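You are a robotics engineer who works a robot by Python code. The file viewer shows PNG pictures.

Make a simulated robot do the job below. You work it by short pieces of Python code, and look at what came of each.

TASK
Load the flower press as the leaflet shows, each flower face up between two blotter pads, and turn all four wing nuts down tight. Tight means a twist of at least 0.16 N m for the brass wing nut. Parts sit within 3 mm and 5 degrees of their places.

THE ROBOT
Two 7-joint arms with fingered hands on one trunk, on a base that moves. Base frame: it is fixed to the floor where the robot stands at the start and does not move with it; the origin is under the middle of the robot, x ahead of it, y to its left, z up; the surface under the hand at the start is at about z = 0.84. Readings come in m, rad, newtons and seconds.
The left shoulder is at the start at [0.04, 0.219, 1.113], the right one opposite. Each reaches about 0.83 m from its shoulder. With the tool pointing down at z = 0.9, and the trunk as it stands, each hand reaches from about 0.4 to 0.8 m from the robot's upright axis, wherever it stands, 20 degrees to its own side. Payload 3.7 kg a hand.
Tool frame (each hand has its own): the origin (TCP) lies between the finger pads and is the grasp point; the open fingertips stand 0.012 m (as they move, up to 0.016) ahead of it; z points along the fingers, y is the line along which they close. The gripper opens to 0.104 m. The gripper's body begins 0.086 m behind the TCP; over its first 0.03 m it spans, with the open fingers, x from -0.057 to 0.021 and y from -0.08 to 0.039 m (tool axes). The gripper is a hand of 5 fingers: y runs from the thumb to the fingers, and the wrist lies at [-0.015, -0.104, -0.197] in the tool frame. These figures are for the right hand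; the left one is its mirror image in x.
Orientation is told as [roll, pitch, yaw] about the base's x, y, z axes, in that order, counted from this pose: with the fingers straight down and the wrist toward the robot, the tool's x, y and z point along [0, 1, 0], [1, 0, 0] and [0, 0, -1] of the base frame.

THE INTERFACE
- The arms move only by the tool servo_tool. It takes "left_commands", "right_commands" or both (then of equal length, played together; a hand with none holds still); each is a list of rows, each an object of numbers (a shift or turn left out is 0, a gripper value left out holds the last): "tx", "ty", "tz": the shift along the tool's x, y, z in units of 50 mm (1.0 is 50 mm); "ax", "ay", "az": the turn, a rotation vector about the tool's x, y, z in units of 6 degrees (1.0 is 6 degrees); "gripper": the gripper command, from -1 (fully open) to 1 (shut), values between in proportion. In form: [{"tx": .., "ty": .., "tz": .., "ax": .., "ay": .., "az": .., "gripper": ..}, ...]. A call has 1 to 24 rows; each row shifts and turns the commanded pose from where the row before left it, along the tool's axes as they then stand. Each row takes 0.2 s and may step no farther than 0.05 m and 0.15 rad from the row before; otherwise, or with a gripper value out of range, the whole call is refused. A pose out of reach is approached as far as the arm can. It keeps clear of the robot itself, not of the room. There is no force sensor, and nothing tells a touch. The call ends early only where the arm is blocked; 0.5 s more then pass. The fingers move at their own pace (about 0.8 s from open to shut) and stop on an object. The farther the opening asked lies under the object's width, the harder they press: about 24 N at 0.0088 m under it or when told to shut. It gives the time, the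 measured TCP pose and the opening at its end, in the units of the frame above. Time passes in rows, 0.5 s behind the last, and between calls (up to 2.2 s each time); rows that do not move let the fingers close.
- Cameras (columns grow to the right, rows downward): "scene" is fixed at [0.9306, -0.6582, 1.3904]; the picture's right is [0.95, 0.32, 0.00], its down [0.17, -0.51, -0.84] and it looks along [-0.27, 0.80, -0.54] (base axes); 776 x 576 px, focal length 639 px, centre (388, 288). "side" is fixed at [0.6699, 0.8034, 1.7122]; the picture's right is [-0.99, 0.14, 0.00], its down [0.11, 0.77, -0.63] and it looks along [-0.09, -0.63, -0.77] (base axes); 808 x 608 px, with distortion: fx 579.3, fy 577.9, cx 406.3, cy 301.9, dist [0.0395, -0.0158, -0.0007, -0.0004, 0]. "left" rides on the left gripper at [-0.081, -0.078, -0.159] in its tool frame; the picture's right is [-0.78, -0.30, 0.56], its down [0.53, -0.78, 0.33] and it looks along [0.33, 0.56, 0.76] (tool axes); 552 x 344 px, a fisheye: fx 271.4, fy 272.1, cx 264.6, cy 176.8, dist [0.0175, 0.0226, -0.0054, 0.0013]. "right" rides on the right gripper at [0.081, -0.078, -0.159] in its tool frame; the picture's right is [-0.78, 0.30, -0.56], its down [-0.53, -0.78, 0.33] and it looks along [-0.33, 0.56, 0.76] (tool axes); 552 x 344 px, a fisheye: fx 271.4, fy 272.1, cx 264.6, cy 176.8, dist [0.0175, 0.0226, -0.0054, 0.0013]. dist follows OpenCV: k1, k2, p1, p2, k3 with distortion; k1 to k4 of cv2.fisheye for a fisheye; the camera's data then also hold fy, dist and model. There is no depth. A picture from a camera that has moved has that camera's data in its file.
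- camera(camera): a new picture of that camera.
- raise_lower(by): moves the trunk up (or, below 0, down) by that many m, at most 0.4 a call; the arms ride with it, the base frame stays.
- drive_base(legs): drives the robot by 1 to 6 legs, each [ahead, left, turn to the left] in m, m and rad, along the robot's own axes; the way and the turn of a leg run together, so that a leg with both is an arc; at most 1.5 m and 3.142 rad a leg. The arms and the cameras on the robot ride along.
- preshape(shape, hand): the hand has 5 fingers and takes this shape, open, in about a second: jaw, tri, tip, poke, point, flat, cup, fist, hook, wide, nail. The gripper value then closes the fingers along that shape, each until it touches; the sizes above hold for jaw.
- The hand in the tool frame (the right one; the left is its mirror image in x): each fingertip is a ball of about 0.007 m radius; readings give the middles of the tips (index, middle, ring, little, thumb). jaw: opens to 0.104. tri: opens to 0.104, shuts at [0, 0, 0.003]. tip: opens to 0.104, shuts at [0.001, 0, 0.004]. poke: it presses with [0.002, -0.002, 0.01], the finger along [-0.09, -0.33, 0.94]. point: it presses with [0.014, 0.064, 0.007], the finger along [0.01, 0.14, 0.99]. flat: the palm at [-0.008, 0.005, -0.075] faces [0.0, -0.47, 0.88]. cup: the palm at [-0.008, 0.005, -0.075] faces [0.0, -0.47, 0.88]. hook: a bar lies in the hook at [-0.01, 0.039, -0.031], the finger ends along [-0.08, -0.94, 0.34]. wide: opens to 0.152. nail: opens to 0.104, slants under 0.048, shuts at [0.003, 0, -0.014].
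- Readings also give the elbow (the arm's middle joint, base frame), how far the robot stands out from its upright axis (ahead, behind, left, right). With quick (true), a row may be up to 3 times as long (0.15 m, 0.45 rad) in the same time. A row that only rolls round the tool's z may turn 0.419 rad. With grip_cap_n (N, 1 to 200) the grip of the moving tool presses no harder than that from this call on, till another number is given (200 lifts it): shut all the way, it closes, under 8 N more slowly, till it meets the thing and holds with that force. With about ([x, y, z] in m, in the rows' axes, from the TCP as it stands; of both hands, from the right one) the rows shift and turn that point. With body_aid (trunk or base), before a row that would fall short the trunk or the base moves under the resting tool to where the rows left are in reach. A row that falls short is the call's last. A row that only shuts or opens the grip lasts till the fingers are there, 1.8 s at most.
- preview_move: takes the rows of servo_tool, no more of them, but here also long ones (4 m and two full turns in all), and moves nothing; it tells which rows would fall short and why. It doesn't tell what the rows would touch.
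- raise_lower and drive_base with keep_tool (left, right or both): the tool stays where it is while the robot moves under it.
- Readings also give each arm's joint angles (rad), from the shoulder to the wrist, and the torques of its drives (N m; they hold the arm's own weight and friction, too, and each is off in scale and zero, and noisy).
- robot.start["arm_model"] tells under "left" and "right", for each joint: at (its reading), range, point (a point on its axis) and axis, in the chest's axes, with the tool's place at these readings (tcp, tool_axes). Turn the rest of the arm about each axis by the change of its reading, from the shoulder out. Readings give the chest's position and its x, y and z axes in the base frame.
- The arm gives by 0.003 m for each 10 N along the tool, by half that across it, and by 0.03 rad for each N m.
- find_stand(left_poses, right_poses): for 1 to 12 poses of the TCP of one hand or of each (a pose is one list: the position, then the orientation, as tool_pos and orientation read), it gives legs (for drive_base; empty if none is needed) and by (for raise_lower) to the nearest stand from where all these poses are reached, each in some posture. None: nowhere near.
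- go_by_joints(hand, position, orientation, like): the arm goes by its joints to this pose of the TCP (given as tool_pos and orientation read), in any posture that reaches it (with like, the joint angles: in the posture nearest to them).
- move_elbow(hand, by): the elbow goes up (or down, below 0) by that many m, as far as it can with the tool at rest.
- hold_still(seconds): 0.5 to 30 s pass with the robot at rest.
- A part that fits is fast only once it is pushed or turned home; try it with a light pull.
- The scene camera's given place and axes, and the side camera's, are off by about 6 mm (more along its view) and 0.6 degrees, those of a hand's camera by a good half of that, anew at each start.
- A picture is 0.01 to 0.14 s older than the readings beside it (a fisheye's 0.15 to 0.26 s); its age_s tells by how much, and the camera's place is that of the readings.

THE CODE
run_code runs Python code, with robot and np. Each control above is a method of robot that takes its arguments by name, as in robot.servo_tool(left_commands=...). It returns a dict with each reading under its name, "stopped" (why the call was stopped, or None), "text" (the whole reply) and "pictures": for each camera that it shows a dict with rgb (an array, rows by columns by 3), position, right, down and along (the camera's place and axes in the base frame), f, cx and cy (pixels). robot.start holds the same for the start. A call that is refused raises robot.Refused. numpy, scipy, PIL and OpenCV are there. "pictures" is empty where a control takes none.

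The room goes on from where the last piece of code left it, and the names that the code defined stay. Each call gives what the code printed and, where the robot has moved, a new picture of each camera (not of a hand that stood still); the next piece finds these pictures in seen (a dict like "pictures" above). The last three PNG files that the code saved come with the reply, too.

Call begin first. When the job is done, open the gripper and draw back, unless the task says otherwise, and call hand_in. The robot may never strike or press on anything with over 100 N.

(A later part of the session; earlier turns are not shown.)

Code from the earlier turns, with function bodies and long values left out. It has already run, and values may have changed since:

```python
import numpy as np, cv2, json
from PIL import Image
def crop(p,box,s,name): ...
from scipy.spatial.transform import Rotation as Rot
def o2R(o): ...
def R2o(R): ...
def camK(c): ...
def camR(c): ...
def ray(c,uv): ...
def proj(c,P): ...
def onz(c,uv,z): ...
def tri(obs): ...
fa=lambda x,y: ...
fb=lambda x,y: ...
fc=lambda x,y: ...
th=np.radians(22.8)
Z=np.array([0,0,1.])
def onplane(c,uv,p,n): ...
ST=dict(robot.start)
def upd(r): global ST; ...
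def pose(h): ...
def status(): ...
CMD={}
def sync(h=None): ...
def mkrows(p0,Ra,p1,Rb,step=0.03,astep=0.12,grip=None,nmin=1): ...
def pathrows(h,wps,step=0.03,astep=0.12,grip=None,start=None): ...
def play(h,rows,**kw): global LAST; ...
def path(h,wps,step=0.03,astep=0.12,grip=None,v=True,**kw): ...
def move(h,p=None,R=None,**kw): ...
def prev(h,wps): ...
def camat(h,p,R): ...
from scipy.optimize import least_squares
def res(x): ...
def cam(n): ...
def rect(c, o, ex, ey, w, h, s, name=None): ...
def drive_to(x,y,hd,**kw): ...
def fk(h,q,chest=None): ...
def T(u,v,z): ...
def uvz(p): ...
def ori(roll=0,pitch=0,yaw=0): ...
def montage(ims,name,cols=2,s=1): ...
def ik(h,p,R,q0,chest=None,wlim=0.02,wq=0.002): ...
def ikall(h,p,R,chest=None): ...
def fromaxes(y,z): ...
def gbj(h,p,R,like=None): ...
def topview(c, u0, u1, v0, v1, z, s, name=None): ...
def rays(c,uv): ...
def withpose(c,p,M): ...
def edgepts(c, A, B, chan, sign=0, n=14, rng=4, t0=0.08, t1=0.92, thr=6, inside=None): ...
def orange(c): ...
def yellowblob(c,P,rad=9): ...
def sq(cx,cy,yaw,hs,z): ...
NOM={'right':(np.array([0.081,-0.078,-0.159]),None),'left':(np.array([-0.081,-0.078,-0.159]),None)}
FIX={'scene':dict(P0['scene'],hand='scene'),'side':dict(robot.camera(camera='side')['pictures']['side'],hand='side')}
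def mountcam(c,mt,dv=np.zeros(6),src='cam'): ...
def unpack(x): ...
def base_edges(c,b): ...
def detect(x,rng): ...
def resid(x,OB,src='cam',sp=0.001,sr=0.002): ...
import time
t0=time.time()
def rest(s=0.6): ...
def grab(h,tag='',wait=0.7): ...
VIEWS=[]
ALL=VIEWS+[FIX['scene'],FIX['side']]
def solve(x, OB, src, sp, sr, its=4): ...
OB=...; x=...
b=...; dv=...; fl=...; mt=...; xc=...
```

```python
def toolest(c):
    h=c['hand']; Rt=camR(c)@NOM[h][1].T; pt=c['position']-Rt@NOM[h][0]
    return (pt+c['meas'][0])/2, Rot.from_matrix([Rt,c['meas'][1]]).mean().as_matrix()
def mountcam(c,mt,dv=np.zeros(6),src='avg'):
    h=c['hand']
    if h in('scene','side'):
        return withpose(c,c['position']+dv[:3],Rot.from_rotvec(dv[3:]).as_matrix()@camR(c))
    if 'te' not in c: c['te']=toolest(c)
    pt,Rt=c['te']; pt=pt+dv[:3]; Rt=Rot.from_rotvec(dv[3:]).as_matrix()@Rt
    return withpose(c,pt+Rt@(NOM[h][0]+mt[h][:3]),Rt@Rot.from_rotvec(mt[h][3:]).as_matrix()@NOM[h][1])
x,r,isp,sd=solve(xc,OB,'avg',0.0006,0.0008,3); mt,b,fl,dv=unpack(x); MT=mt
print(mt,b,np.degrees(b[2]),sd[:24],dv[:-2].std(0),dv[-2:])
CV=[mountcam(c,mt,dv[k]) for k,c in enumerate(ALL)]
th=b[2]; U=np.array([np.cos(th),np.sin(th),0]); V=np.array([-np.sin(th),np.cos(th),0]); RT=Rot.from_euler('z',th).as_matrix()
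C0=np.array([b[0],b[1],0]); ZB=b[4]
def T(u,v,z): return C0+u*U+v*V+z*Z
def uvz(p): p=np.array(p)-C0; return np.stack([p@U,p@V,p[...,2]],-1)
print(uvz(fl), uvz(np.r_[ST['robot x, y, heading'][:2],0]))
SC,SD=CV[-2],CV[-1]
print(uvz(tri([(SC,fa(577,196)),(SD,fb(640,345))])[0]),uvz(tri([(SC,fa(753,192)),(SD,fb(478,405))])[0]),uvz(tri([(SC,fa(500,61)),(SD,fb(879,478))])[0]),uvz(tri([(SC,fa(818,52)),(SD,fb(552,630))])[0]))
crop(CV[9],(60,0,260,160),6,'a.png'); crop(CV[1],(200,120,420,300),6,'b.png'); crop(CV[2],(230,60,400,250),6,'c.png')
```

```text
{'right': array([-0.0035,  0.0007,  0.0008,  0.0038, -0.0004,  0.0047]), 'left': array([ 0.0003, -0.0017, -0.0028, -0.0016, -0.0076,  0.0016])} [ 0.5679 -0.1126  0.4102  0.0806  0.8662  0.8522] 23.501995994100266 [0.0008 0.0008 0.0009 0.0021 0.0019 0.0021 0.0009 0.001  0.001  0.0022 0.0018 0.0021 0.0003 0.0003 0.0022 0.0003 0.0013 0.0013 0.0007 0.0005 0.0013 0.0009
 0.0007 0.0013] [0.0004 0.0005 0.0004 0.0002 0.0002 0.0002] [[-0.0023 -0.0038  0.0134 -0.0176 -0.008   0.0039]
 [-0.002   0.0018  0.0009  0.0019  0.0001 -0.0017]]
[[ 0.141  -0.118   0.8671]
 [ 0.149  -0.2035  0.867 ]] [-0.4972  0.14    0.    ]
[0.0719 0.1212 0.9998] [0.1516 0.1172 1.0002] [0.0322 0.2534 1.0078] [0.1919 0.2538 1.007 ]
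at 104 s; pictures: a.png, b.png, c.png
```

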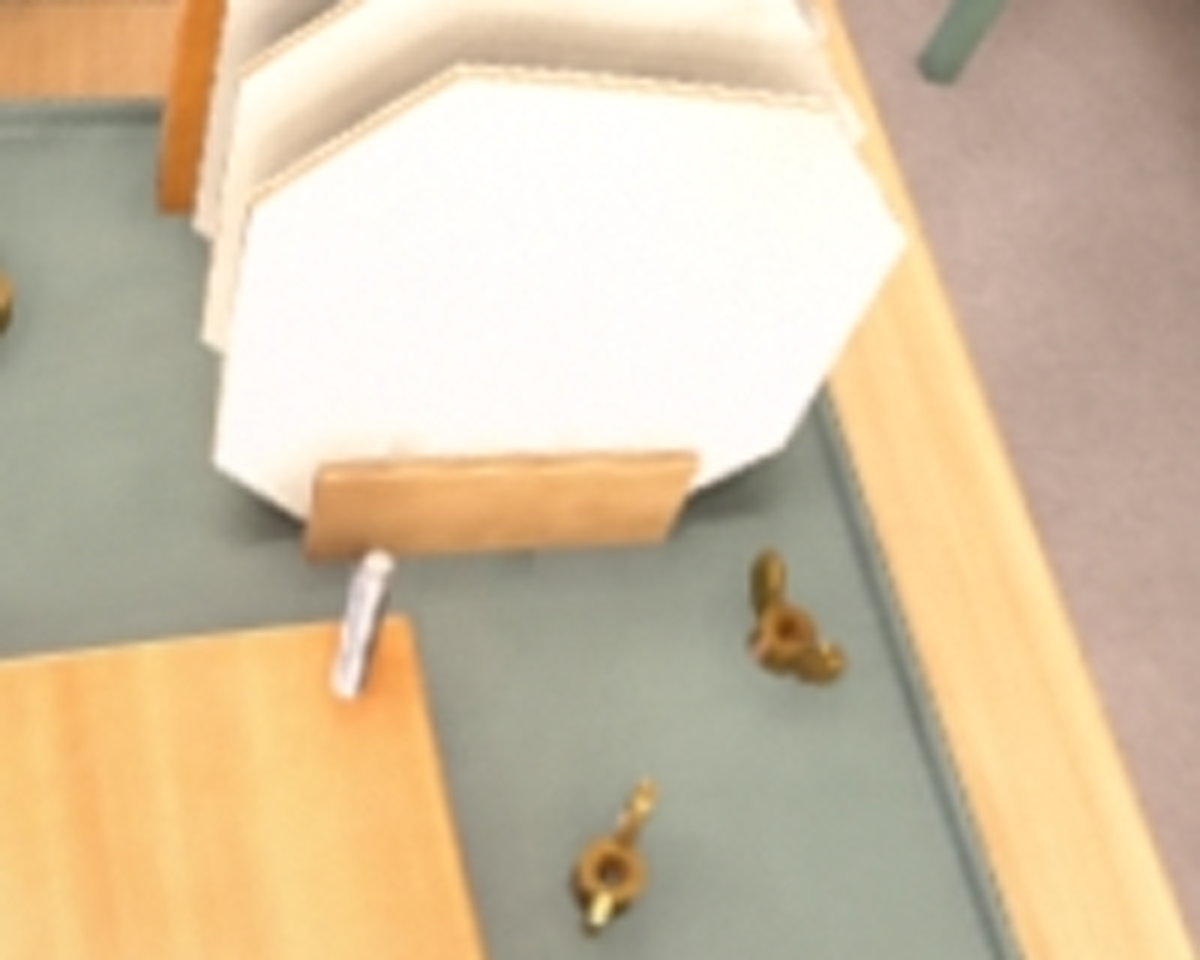

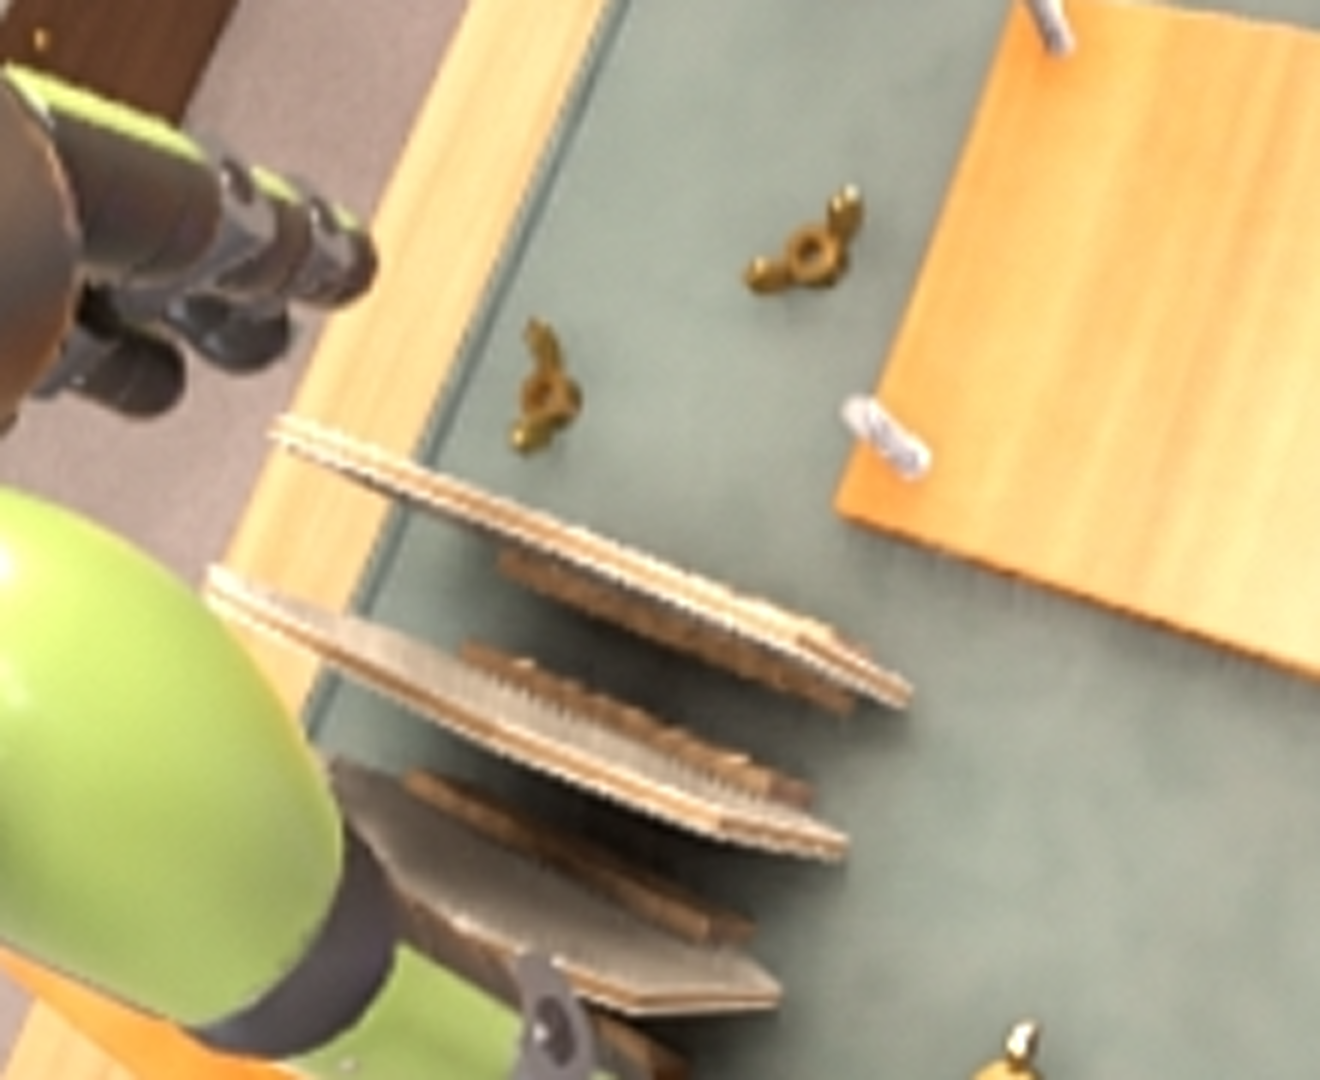

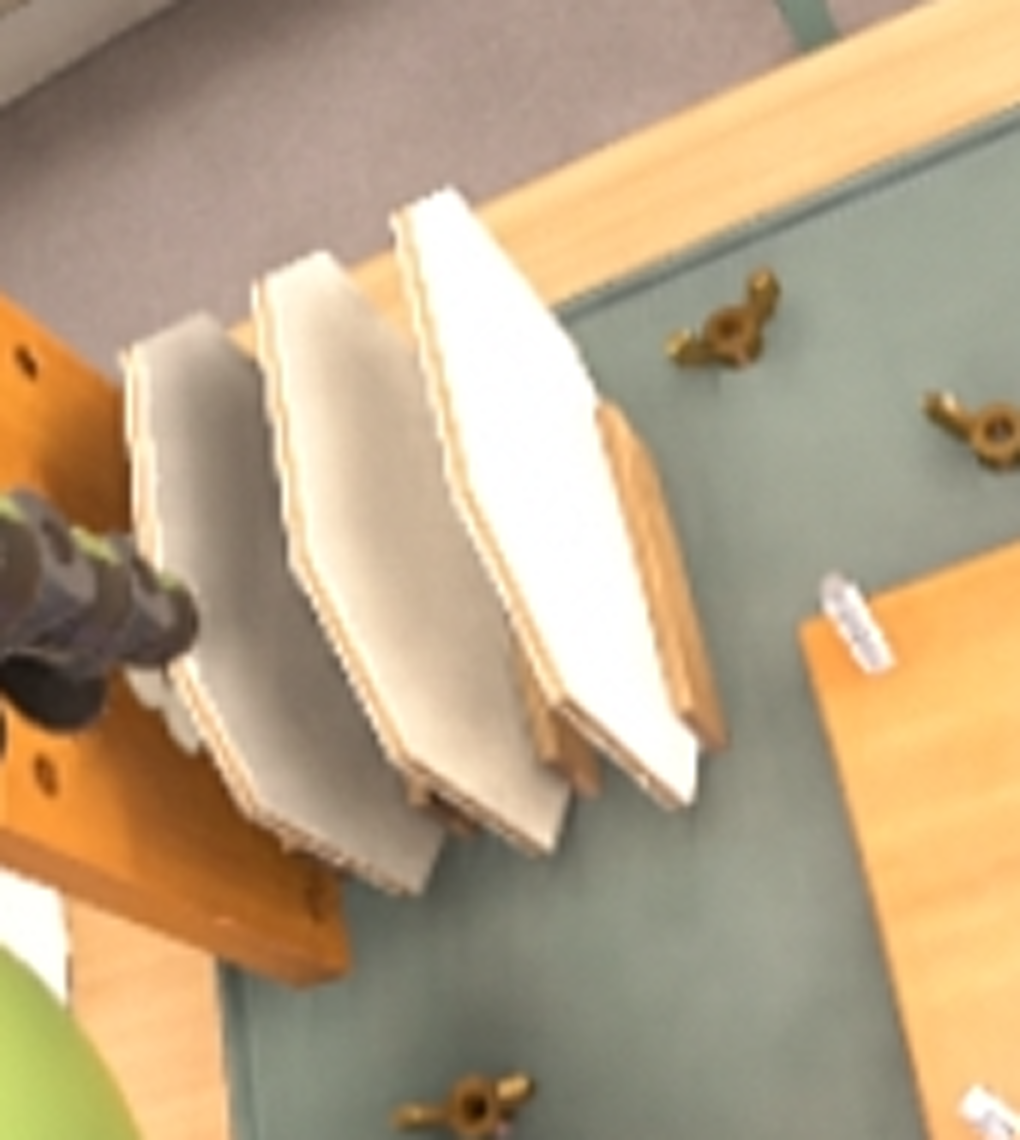

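```python
def gridpic(c,o,ex,ey,w,h,s,name=None,lab=None,step=0.01):
    im=rect(c,o,ex,ey,w,h,s).copy()
    if lab is not None:
        x0,sx,y0,sy=lab
        for k in range(int(np.ceil(min(x0,x0+sx*w)/step)),int(np.floor(max(x0,x0+sx*w)/step))+1):
            X=int(round((k*step-x0)*sx*s)); cv2.line(im,(X,0),(X,10),(255,0,0),1)
            if k%2==0: cv2.putText(im,str(int(round(k*step*1e3))),(X-12,24),0,0.45,(255,0,0),1)
        for k in range(int(np.ceil(min(y0,y0+sy*h)/step)),int(np.floor(max(y0,y0+sy*h)/step))+1):
            Y=int(round((k*step-y0)*sy*s)); cv2.line(im,(0,Y),(10,Y),(255,0,0),1)
            if k%2==0: cv2.putText(im,str(int(round(k*step*1e3))),(12,Y+4),0,0.45,(255,0,0),1)
    if name: Image.fromarray(im).save(name)
    return im
def topview(c,u0,u1,v0,v1,z,s,name=None): return gridpic(c,T(u1,v1,z),-V,-U,v1-v0,u1-u0,s,name,(v1,-1,u1,-1))
def viewV(c,u0,u1,z0,z1,v,s,name=None): return gridpic(c,T(u0,v,z1),U,-Z,u1-u0,z1-z0,s,name,(u0,1,z1,-1))
def viewU(c,v0,v1,z0,z1,u,s,name=None): return gridpic(c,T(u,v1,z1),-V,-Z,v1-v0,z1-z0,s,name,(v1,-1,z1,-1))
montage([viewV(c,0.02,0.21,0.84,1.02,0.117,4000) for c in(SC,CV[9],CV[10],CV[7])],'a.png')
montage([topview(c,0.02,0.21,0.09,0.27,1.0,4000) for c in(CV[0],CV[1],CV[3],SD)],'b.png')
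montage([topview(c,-0.09,0.09,-0.09,0.09,0.914,3000) for c in(CV[0],CV[1],CV[3],CV[8],CV[9],SC)],'c.png',cols=3)
```

```text
at 104 s; pictures: a.png, b.png, c.png
```

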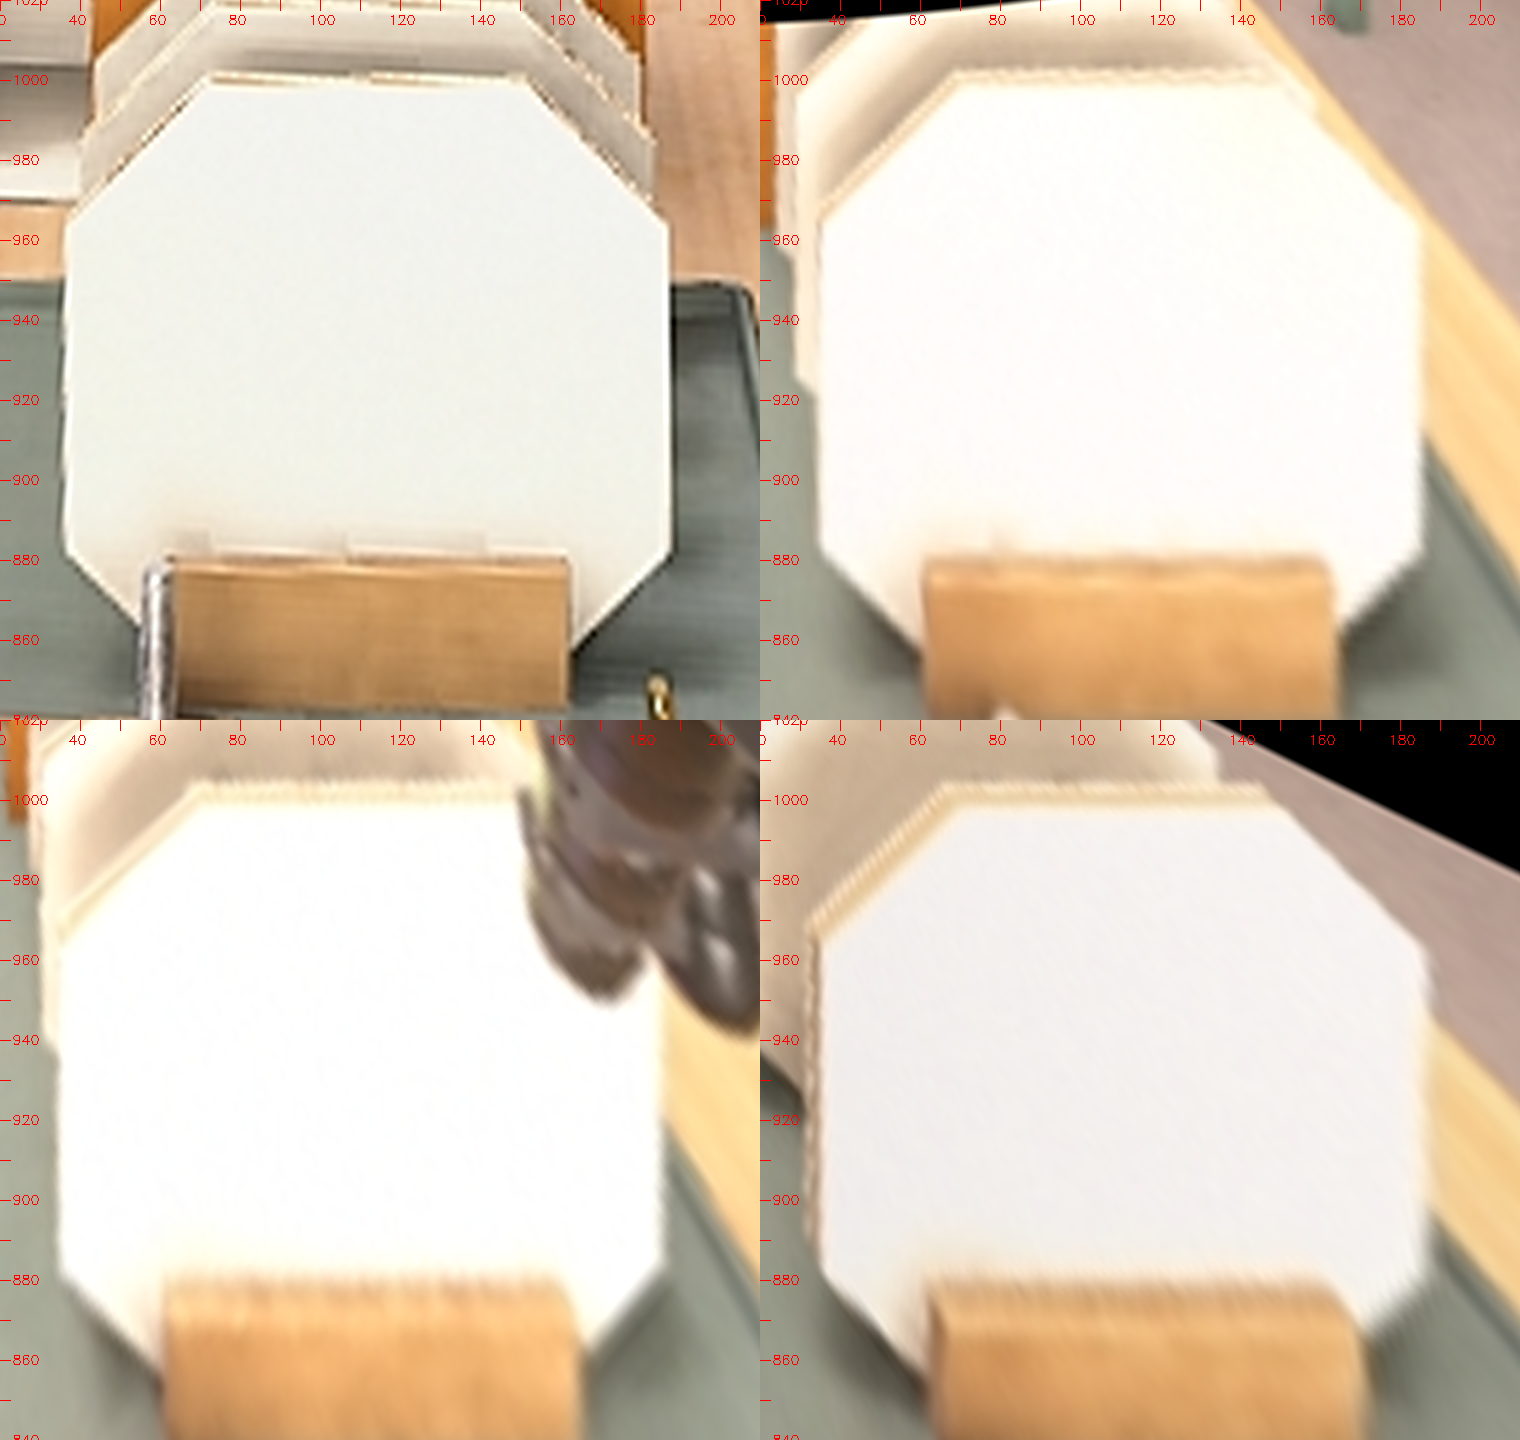

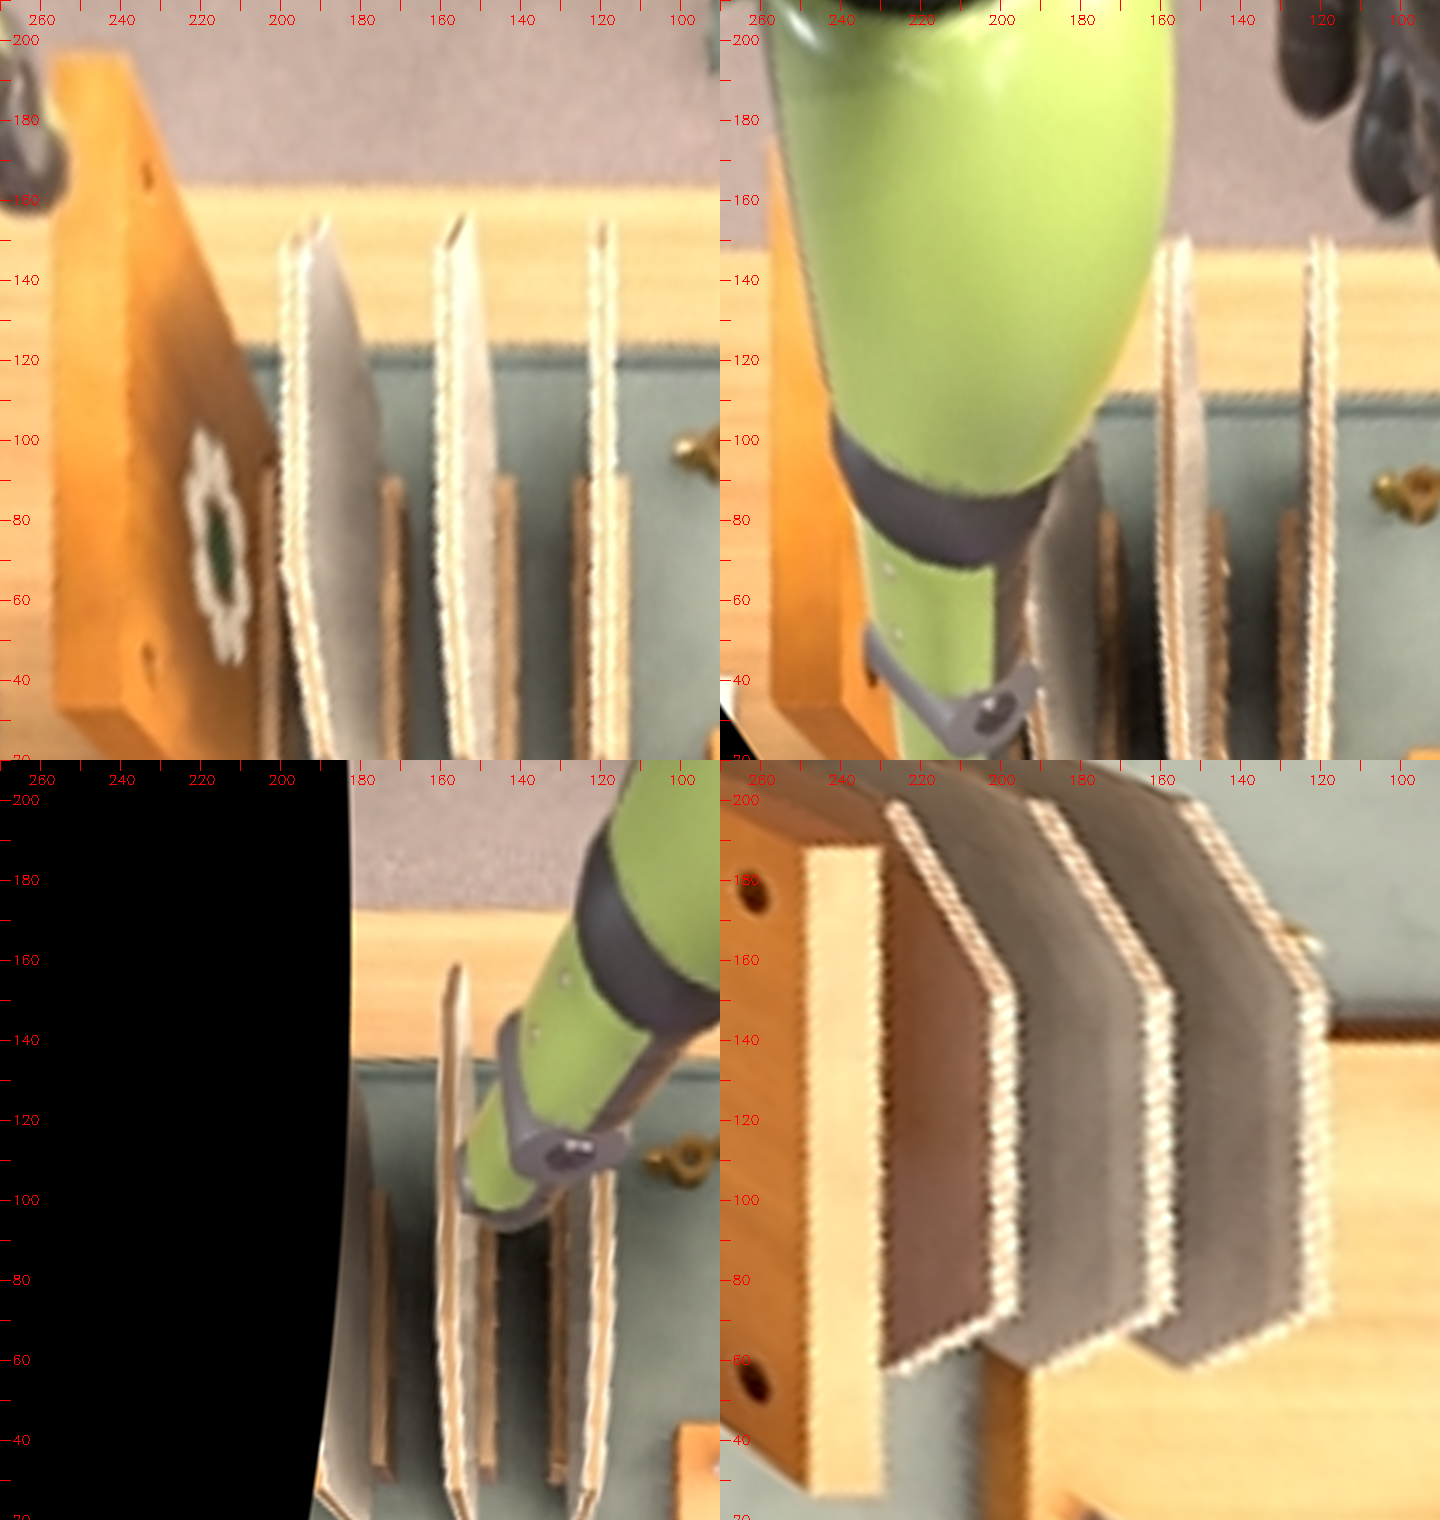

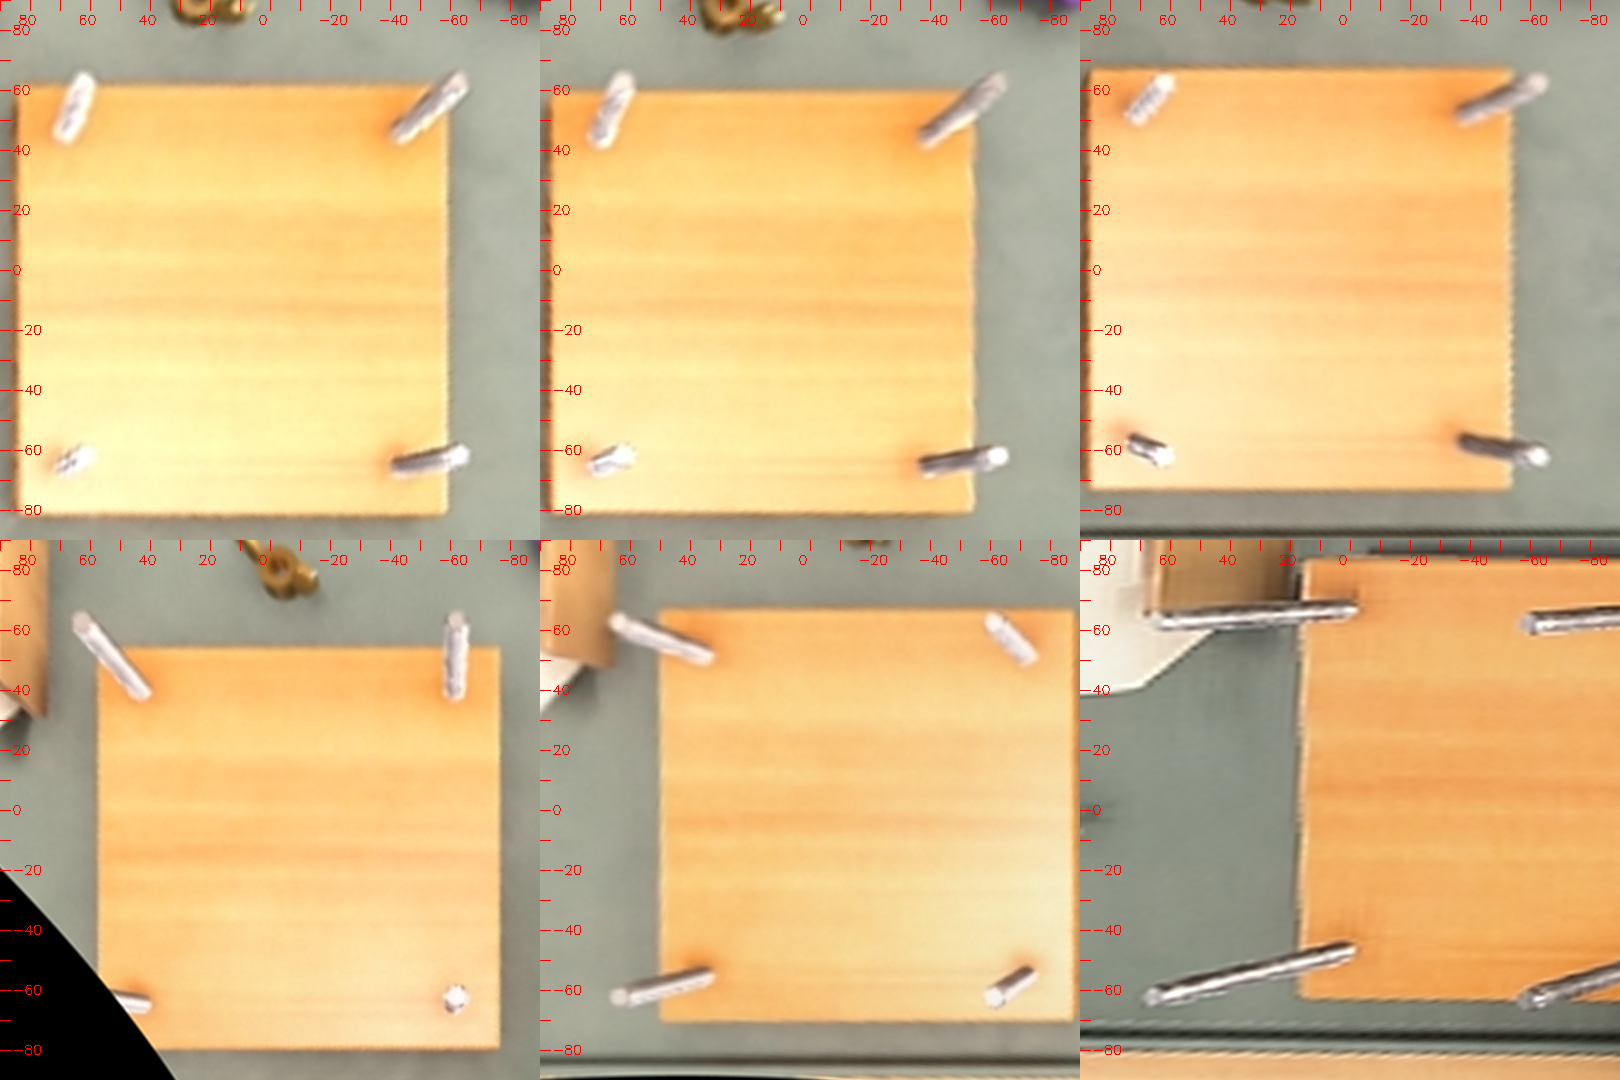

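```python
def gv(op,full=0.104): return float(np.clip(1-2*op/full,-1,1))
def grip(h,g,n=1,**kw):
    play(h,[{'gripper':float(g)}]*n,**kw); print('opening',ST[h+'_opening'],np.array(ST[h+'_fingertips']).ravel())
DVF={'scene':dv[-2].copy(),'side':dv[-1].copy()}
def fixed(n):
    c=dict(cam(n),hand=n); return mountcam(c,MT,DVF[n])
def look(h,wait=0.7):
    c=grab(h,wait=wait); return mountcam(c,MT)
move('right',T(0.03,-0.20,1.02),ori(0,0,0))
grip('right',gv(0.018)); rest()
c=fixed('scene'); p,R=pose('right')
gridpic(c,p+R@[0.0,-0.10,-0.16],R[:,1],R[:,2],0.18,0.19,5000,'a.png',(-0.10,1,-0.16,1));
print(uvz(c['position']))
```

```text
right at [ 0.6723 -0.2862  1.019 ] err mm [-2.9 -2.1 -1. ] deg [-0.4   0.2   0.39] op 0.1037
opening 0.0178 [ 0.0059  0.0164  0.0033 -0.0105  0.016   0.0046 -0.0271  0.0176  0.     -0.0428  0.0191 -0.0121  0.     -0.0167  0.003 ]
[ 0.1114 -0.6474  1.4038]
at 109 s; pictures: scene, right, side, a.png
```

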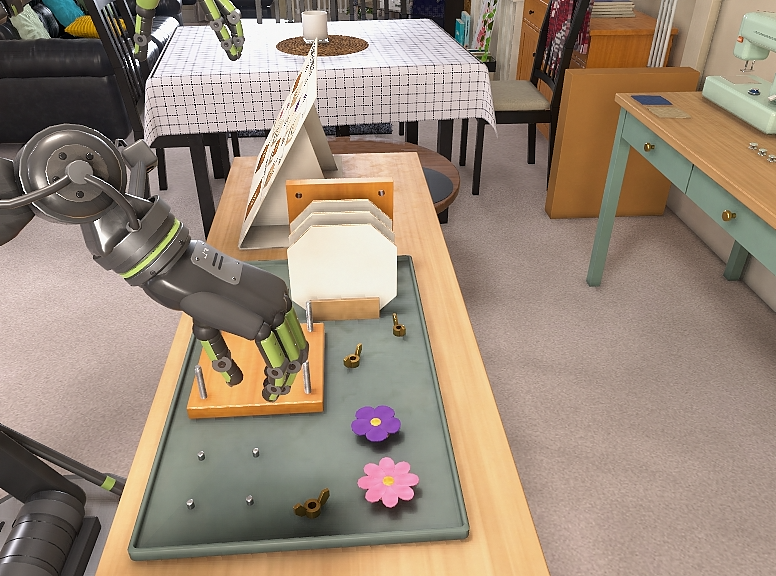

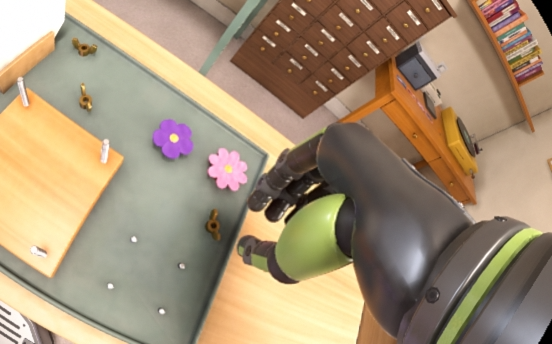

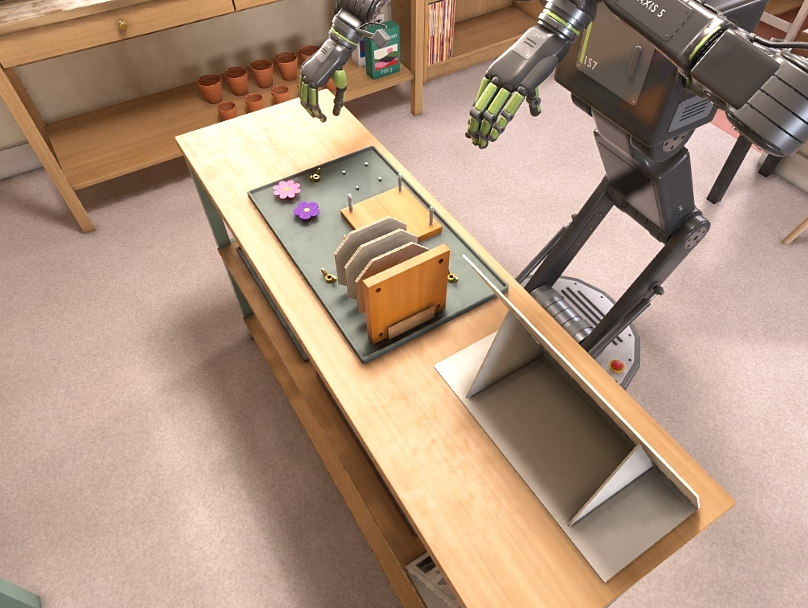

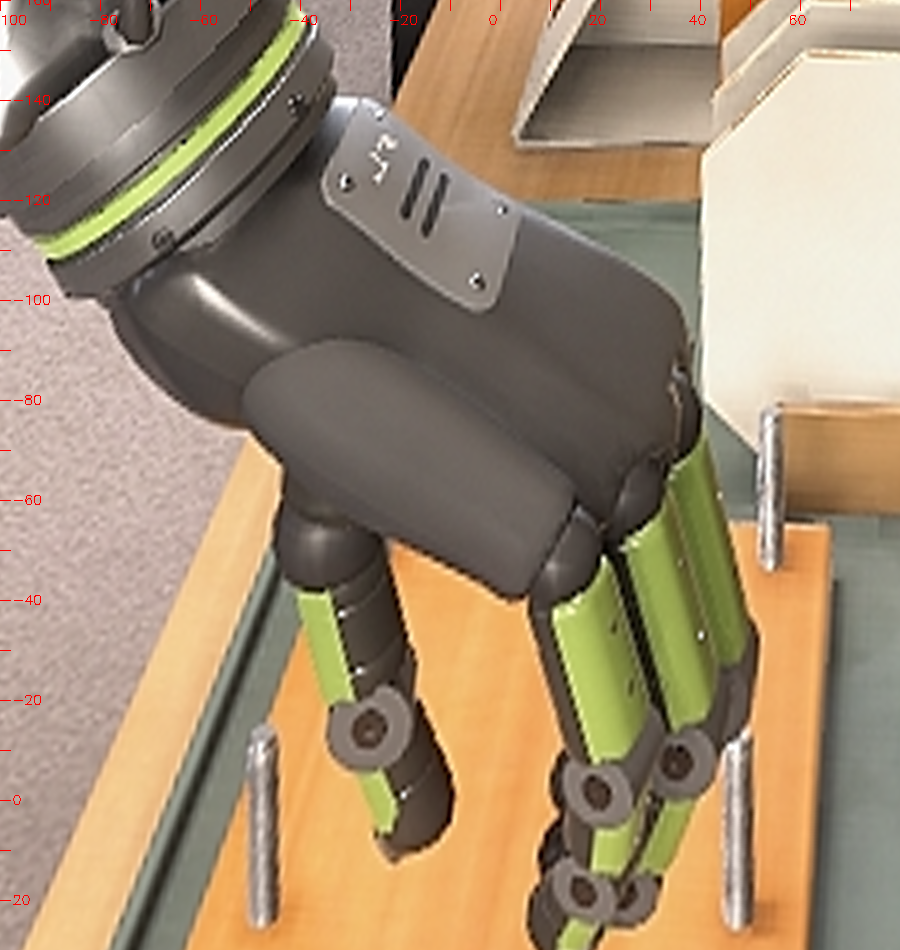

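```python
p=T(0.06,-0.26,1.06); d=p-SC['position']; d/=np.linalg.norm(d)
y=U-d*(U@d); y/=np.linalg.norm(y); R=np.array([d,y,np.cross(d,y)]).T
move('right',p,R); rest()
c=fixed('scene'); p,R=pose('right')
a1=gridpic(c,p+R@[-0.01,-0.08,-0.11],R[:,1],R[:,2],0.15,0.14,5000,None,(-0.08,1,-0.11,1))
grip('right',gv(0.004)); rest(); c=fixed('scene')
a2=gridpic(c,p+R@[-0.01,-0.08,-0.11],R[:,1],R[:,2],0.15,0.14,5000,None,(-0.08,1,-0.11,1))
montage([a1,a2],'a.png')
```

```text
right at [ 0.7249 -0.3284  1.0582] err mm [-1.7 -1.3 -1.8] deg [-0.48  0.1  -0.05] op 0.017
opening 0.0032 [ 0.0054  0.0083  0.0037 -0.0106  0.0095  0.0037 -0.0275  0.0103  0.0012 -0.0434  0.0105 -0.012   0.0004 -0.0082  0.0026]
at 113 s; pictures: scene, right, side, a.png
```

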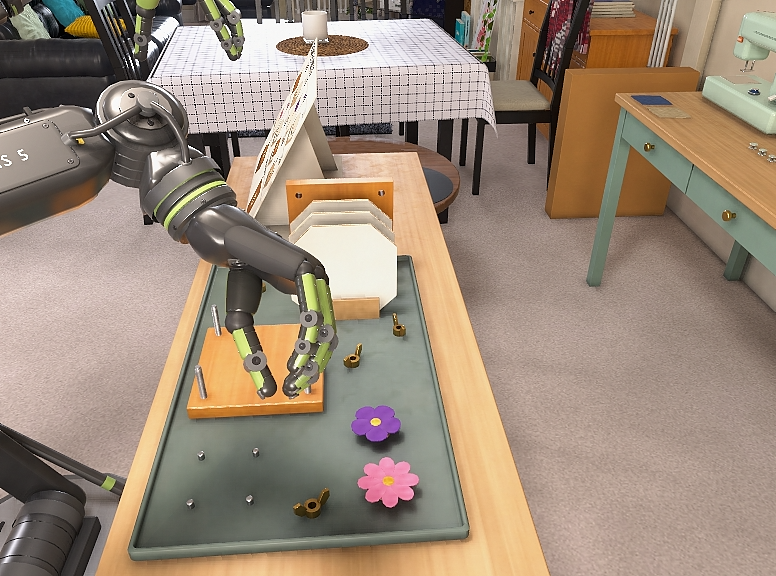

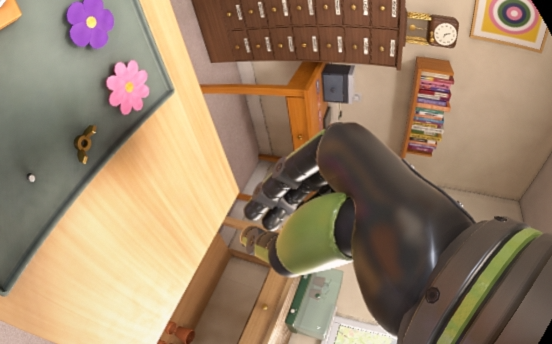

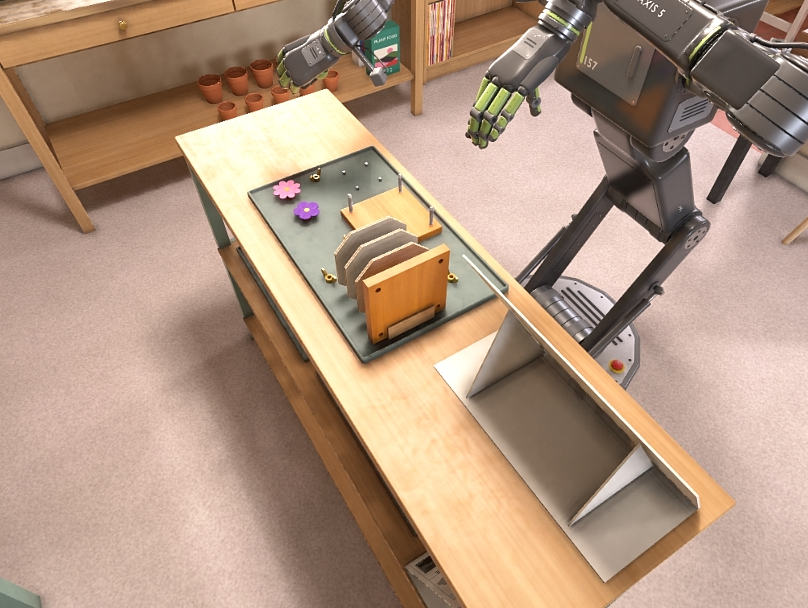

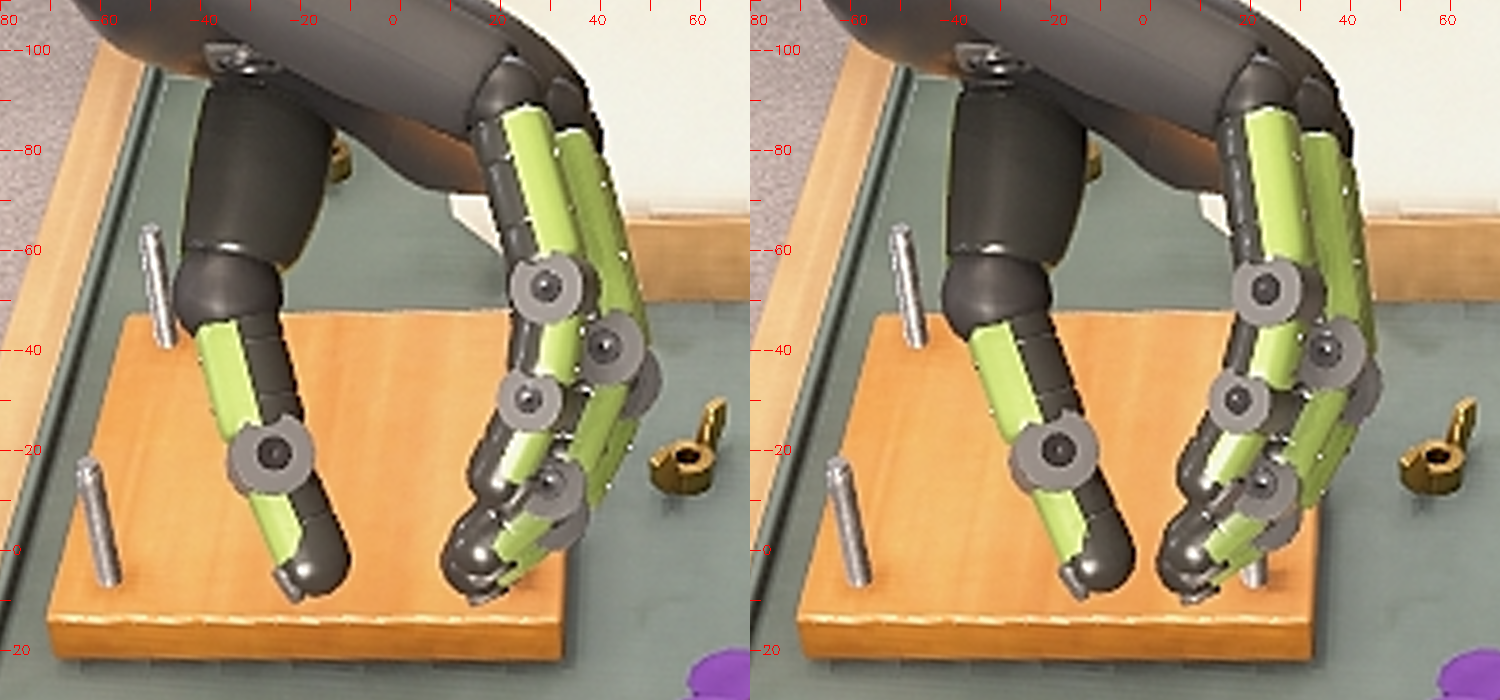

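```python
def shape(h,s):
    upd(robot.preshape(shape=s,hand=h)); print(s,ST[h+'_opening'],np.array(ST[h+'_fingertips']).ravel())
grip('right',-1)
shape('right','wide'); rest(); print(ST['right_opening'],ST['right_fingertips'])
c=fixed('scene'); p,R=pose('right')
a1=gridpic(c,p+R@[-0.005,-0.11,-0.13],R[:,1],R[:,2],0.22,0.15,5000,'a.png',(-0.11,1,-0.13,1))
for op in(0.148,0.140,0.152):
    grip('right',gv(op,0.152)); rest(); print(ST['right_opening'],ST['right_fingertips'])
```

```text
opening 0.0989 [ 0.0064  0.056   0.0037 -0.0107  0.0596  0.0038 -0.0279  0.0587  0.0001 -0.0417  0.0551 -0.0179  0.0002 -0.0586  0.0014]
wide 0.1508 [ 0.0059  0.0817 -0.0131 -0.0104  0.0818 -0.0116 -0.0283  0.0809 -0.0155 -0.0448  0.0758 -0.0352  0.0009 -0.0828 -0.014 ]
0.1514 [[0.0064, 0.0829, -0.0139], [-0.0114, 0.0836, -0.0135], [-0.0285, 0.0839, -0.0165], [-0.0454, 0.0778, -0.0381], [-0.0003, -0.0845, -0.0144]]
opening 0.1485 [ 0.0055  0.0781 -0.0111 -0.0107  0.0805 -0.0121 -0.0285  0.0819 -0.0162 -0.0462  0.0761 -0.0358  0.     -0.0785 -0.0113]
0.1472 [[0.0059, 0.0805, -0.0118], [-0.0107, 0.0805, -0.0121], [-0.0285, 0.0819, -0.0162], [-0.0462, 0.0761, -0.0358], [-0.0004, -0.0825, -0.0124]]
opening 0.1408 [ 0.0056  0.0739 -0.0075 -0.0114  0.0771 -0.0086 -0.0276  0.0784 -0.0116 -0.0449  0.0728 -0.0325 -0.0001 -0.0723 -0.0062]
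0.1408 [[0.0063, 0.0775, -0.0087], [-0.0112, 0.077, -0.0077], [-0.0276, 0.0784, -0.0116], [-0.0449, 0.0728, -0.0325], [0.0007, -0.0784, -0.01]]
opening 0.1515 [ 0.0061  0.0824 -0.0138 -0.0108  0.0834 -0.0131 -0.0283  0.0836 -0.0171 -0.0459  0.078  -0.038   0.0013 -0.0844 -0.0153]
0.1515 [[0.0061, 0.0824, -0.0138], [-0.0108, 0.0834, -0.0131], [-0.0283, 0.0836, -0.0171], [-0.0459, 0.078, -0.038], [0.0013, -0.0844, -0.0153]]
at 121 s; pictures: scene, right, side, a.png
```

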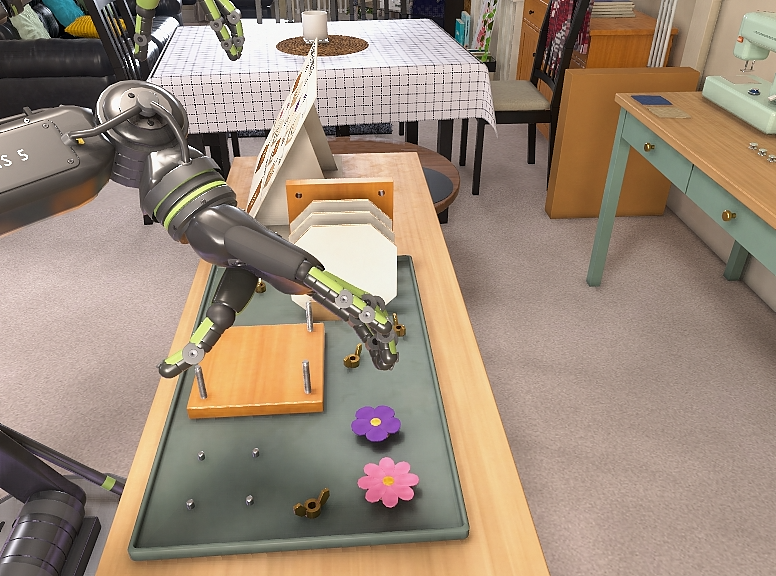

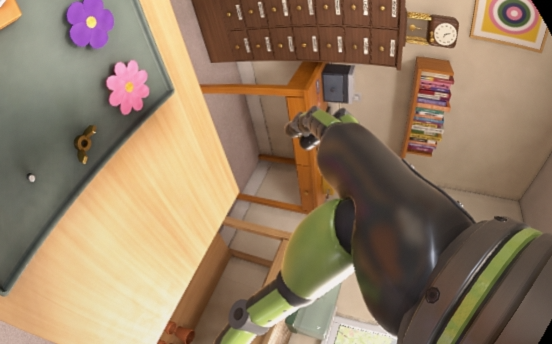

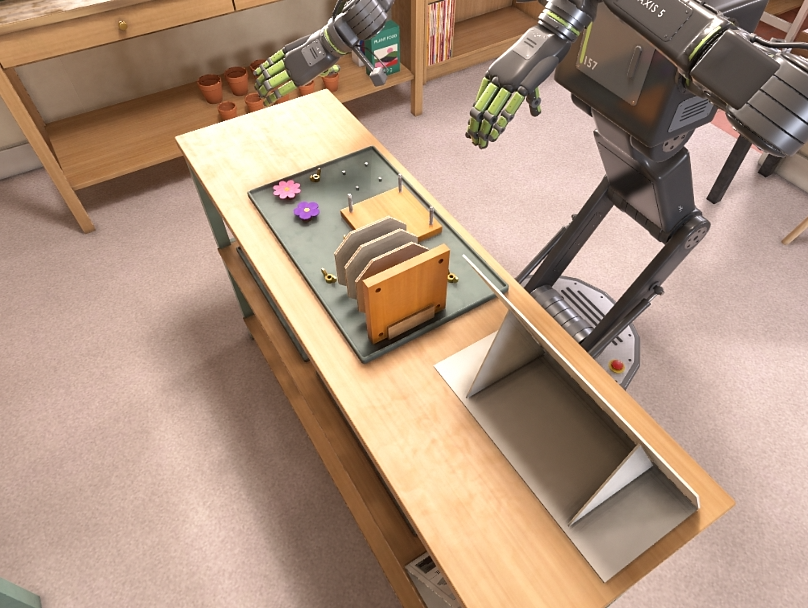

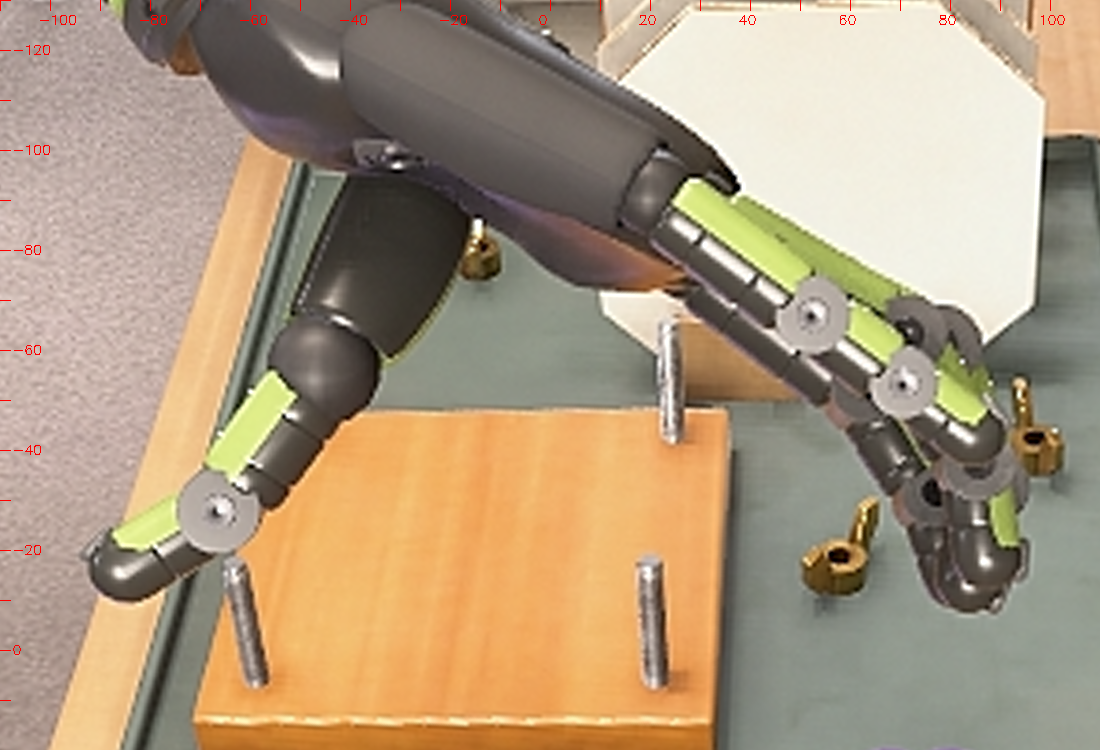

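```python
shape('right','jaw')
def settle(h,K=0.5,wait=0.6,v=True):
    c=grab(h,wait=wait); VIEWS.pop(); pt,Rt=toolest(c); p,R=CMD[h]
    e=pt-p; w=Rot.from_matrix(Rt@R.T).as_rotvec()
    if np.linalg.norm(e)>0.003: K=max(K,0.8) if K>0 else 0
    CMD[h]=(p+K*e,Rot.from_rotvec(K*w).as_matrix()@R)
    if v: print(h,'est',(uvz(pt)*1e3).round(1),'err uvz',(RT.T@e*1e3).round(1),np.degrees(RT.T@w).round(2))
    return mountcam(c,MT)
def goto(h,p,R=None,K=0.5,**kw):
    R=CMD[h][1] if R is None else R
    if not move(h,p,R,v=False,**kw): return None
    settle(h,K,v=False); move(h,p,R,v=False); return settle(h,K*0.6)
def stand(u,v,dh):
    g=T(u,v,0); drive_to(g[0],g[1],th+np.radians(dh)); rest(0.8); sync(); print('base',uvz(np.r_[ST['robot x, y, heading'][:2],0]),np.degrees(ST['robot x, y, heading'][2]-th),ST['stopped'])
move('right',T(0.0,-0.12,1.14),ori(0,0,30))
stand(-0.497,0.14,20)
RR=fromaxes(V,-Z)
r=prev('right',[(T(0.111,0.1185,1.09),RR),(T(0.111,0.1185,0.994),RR)])
status()
```

```text
jaw 0.0999 [ 0.0054  0.0589  0.0024 -0.0113  0.0632  0.0036 -0.0278  0.0623 -0.0014 -0.045   0.0615 -0.0224  0.0007 -0.0604  0.0009]
right at [ 0.6141 -0.2229  1.1389] err mm [-1.7 -0.2 -1.1] deg [-0.47 -0.15  0.24] op 0.0976
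base [-0.5008  0.1418  0.    ] 19.98550065632922 None
every row is in reach
right fingertips at the last pose, as now bent (base frame): [[0.594, 0.09, 0.992], [0.61, 0.097, 0.991], [0.625, 0.104, 0.995], [0.64, 0.105, 1.013], [0.647, -0.015, 0.994]]
left [0.2932 0.1748 1.2004] [ 0.1  0.1 44.5] op 0.1035 jaw q [ 2.042  0.649 -1.445  2.089  1.456 -1.667  1.438] elb [-0.0155  0.2949  1.3433]
right [ 0.5898 -0.0146  1.1377] [-0.2  0.3 75.1] op 0.0976 jaw q [ 1.55   1.059 -1.155  1.819  1.518 -1.33   0.209] elb [ 0.5469 -0.3898  1.224 ]
base [0.0521, -0.1823, 0.759] chest [0.0581, -0.1824, 1.2205] t 125.8 stopped None
at 126 s; pictures: scene, right, left, side
```

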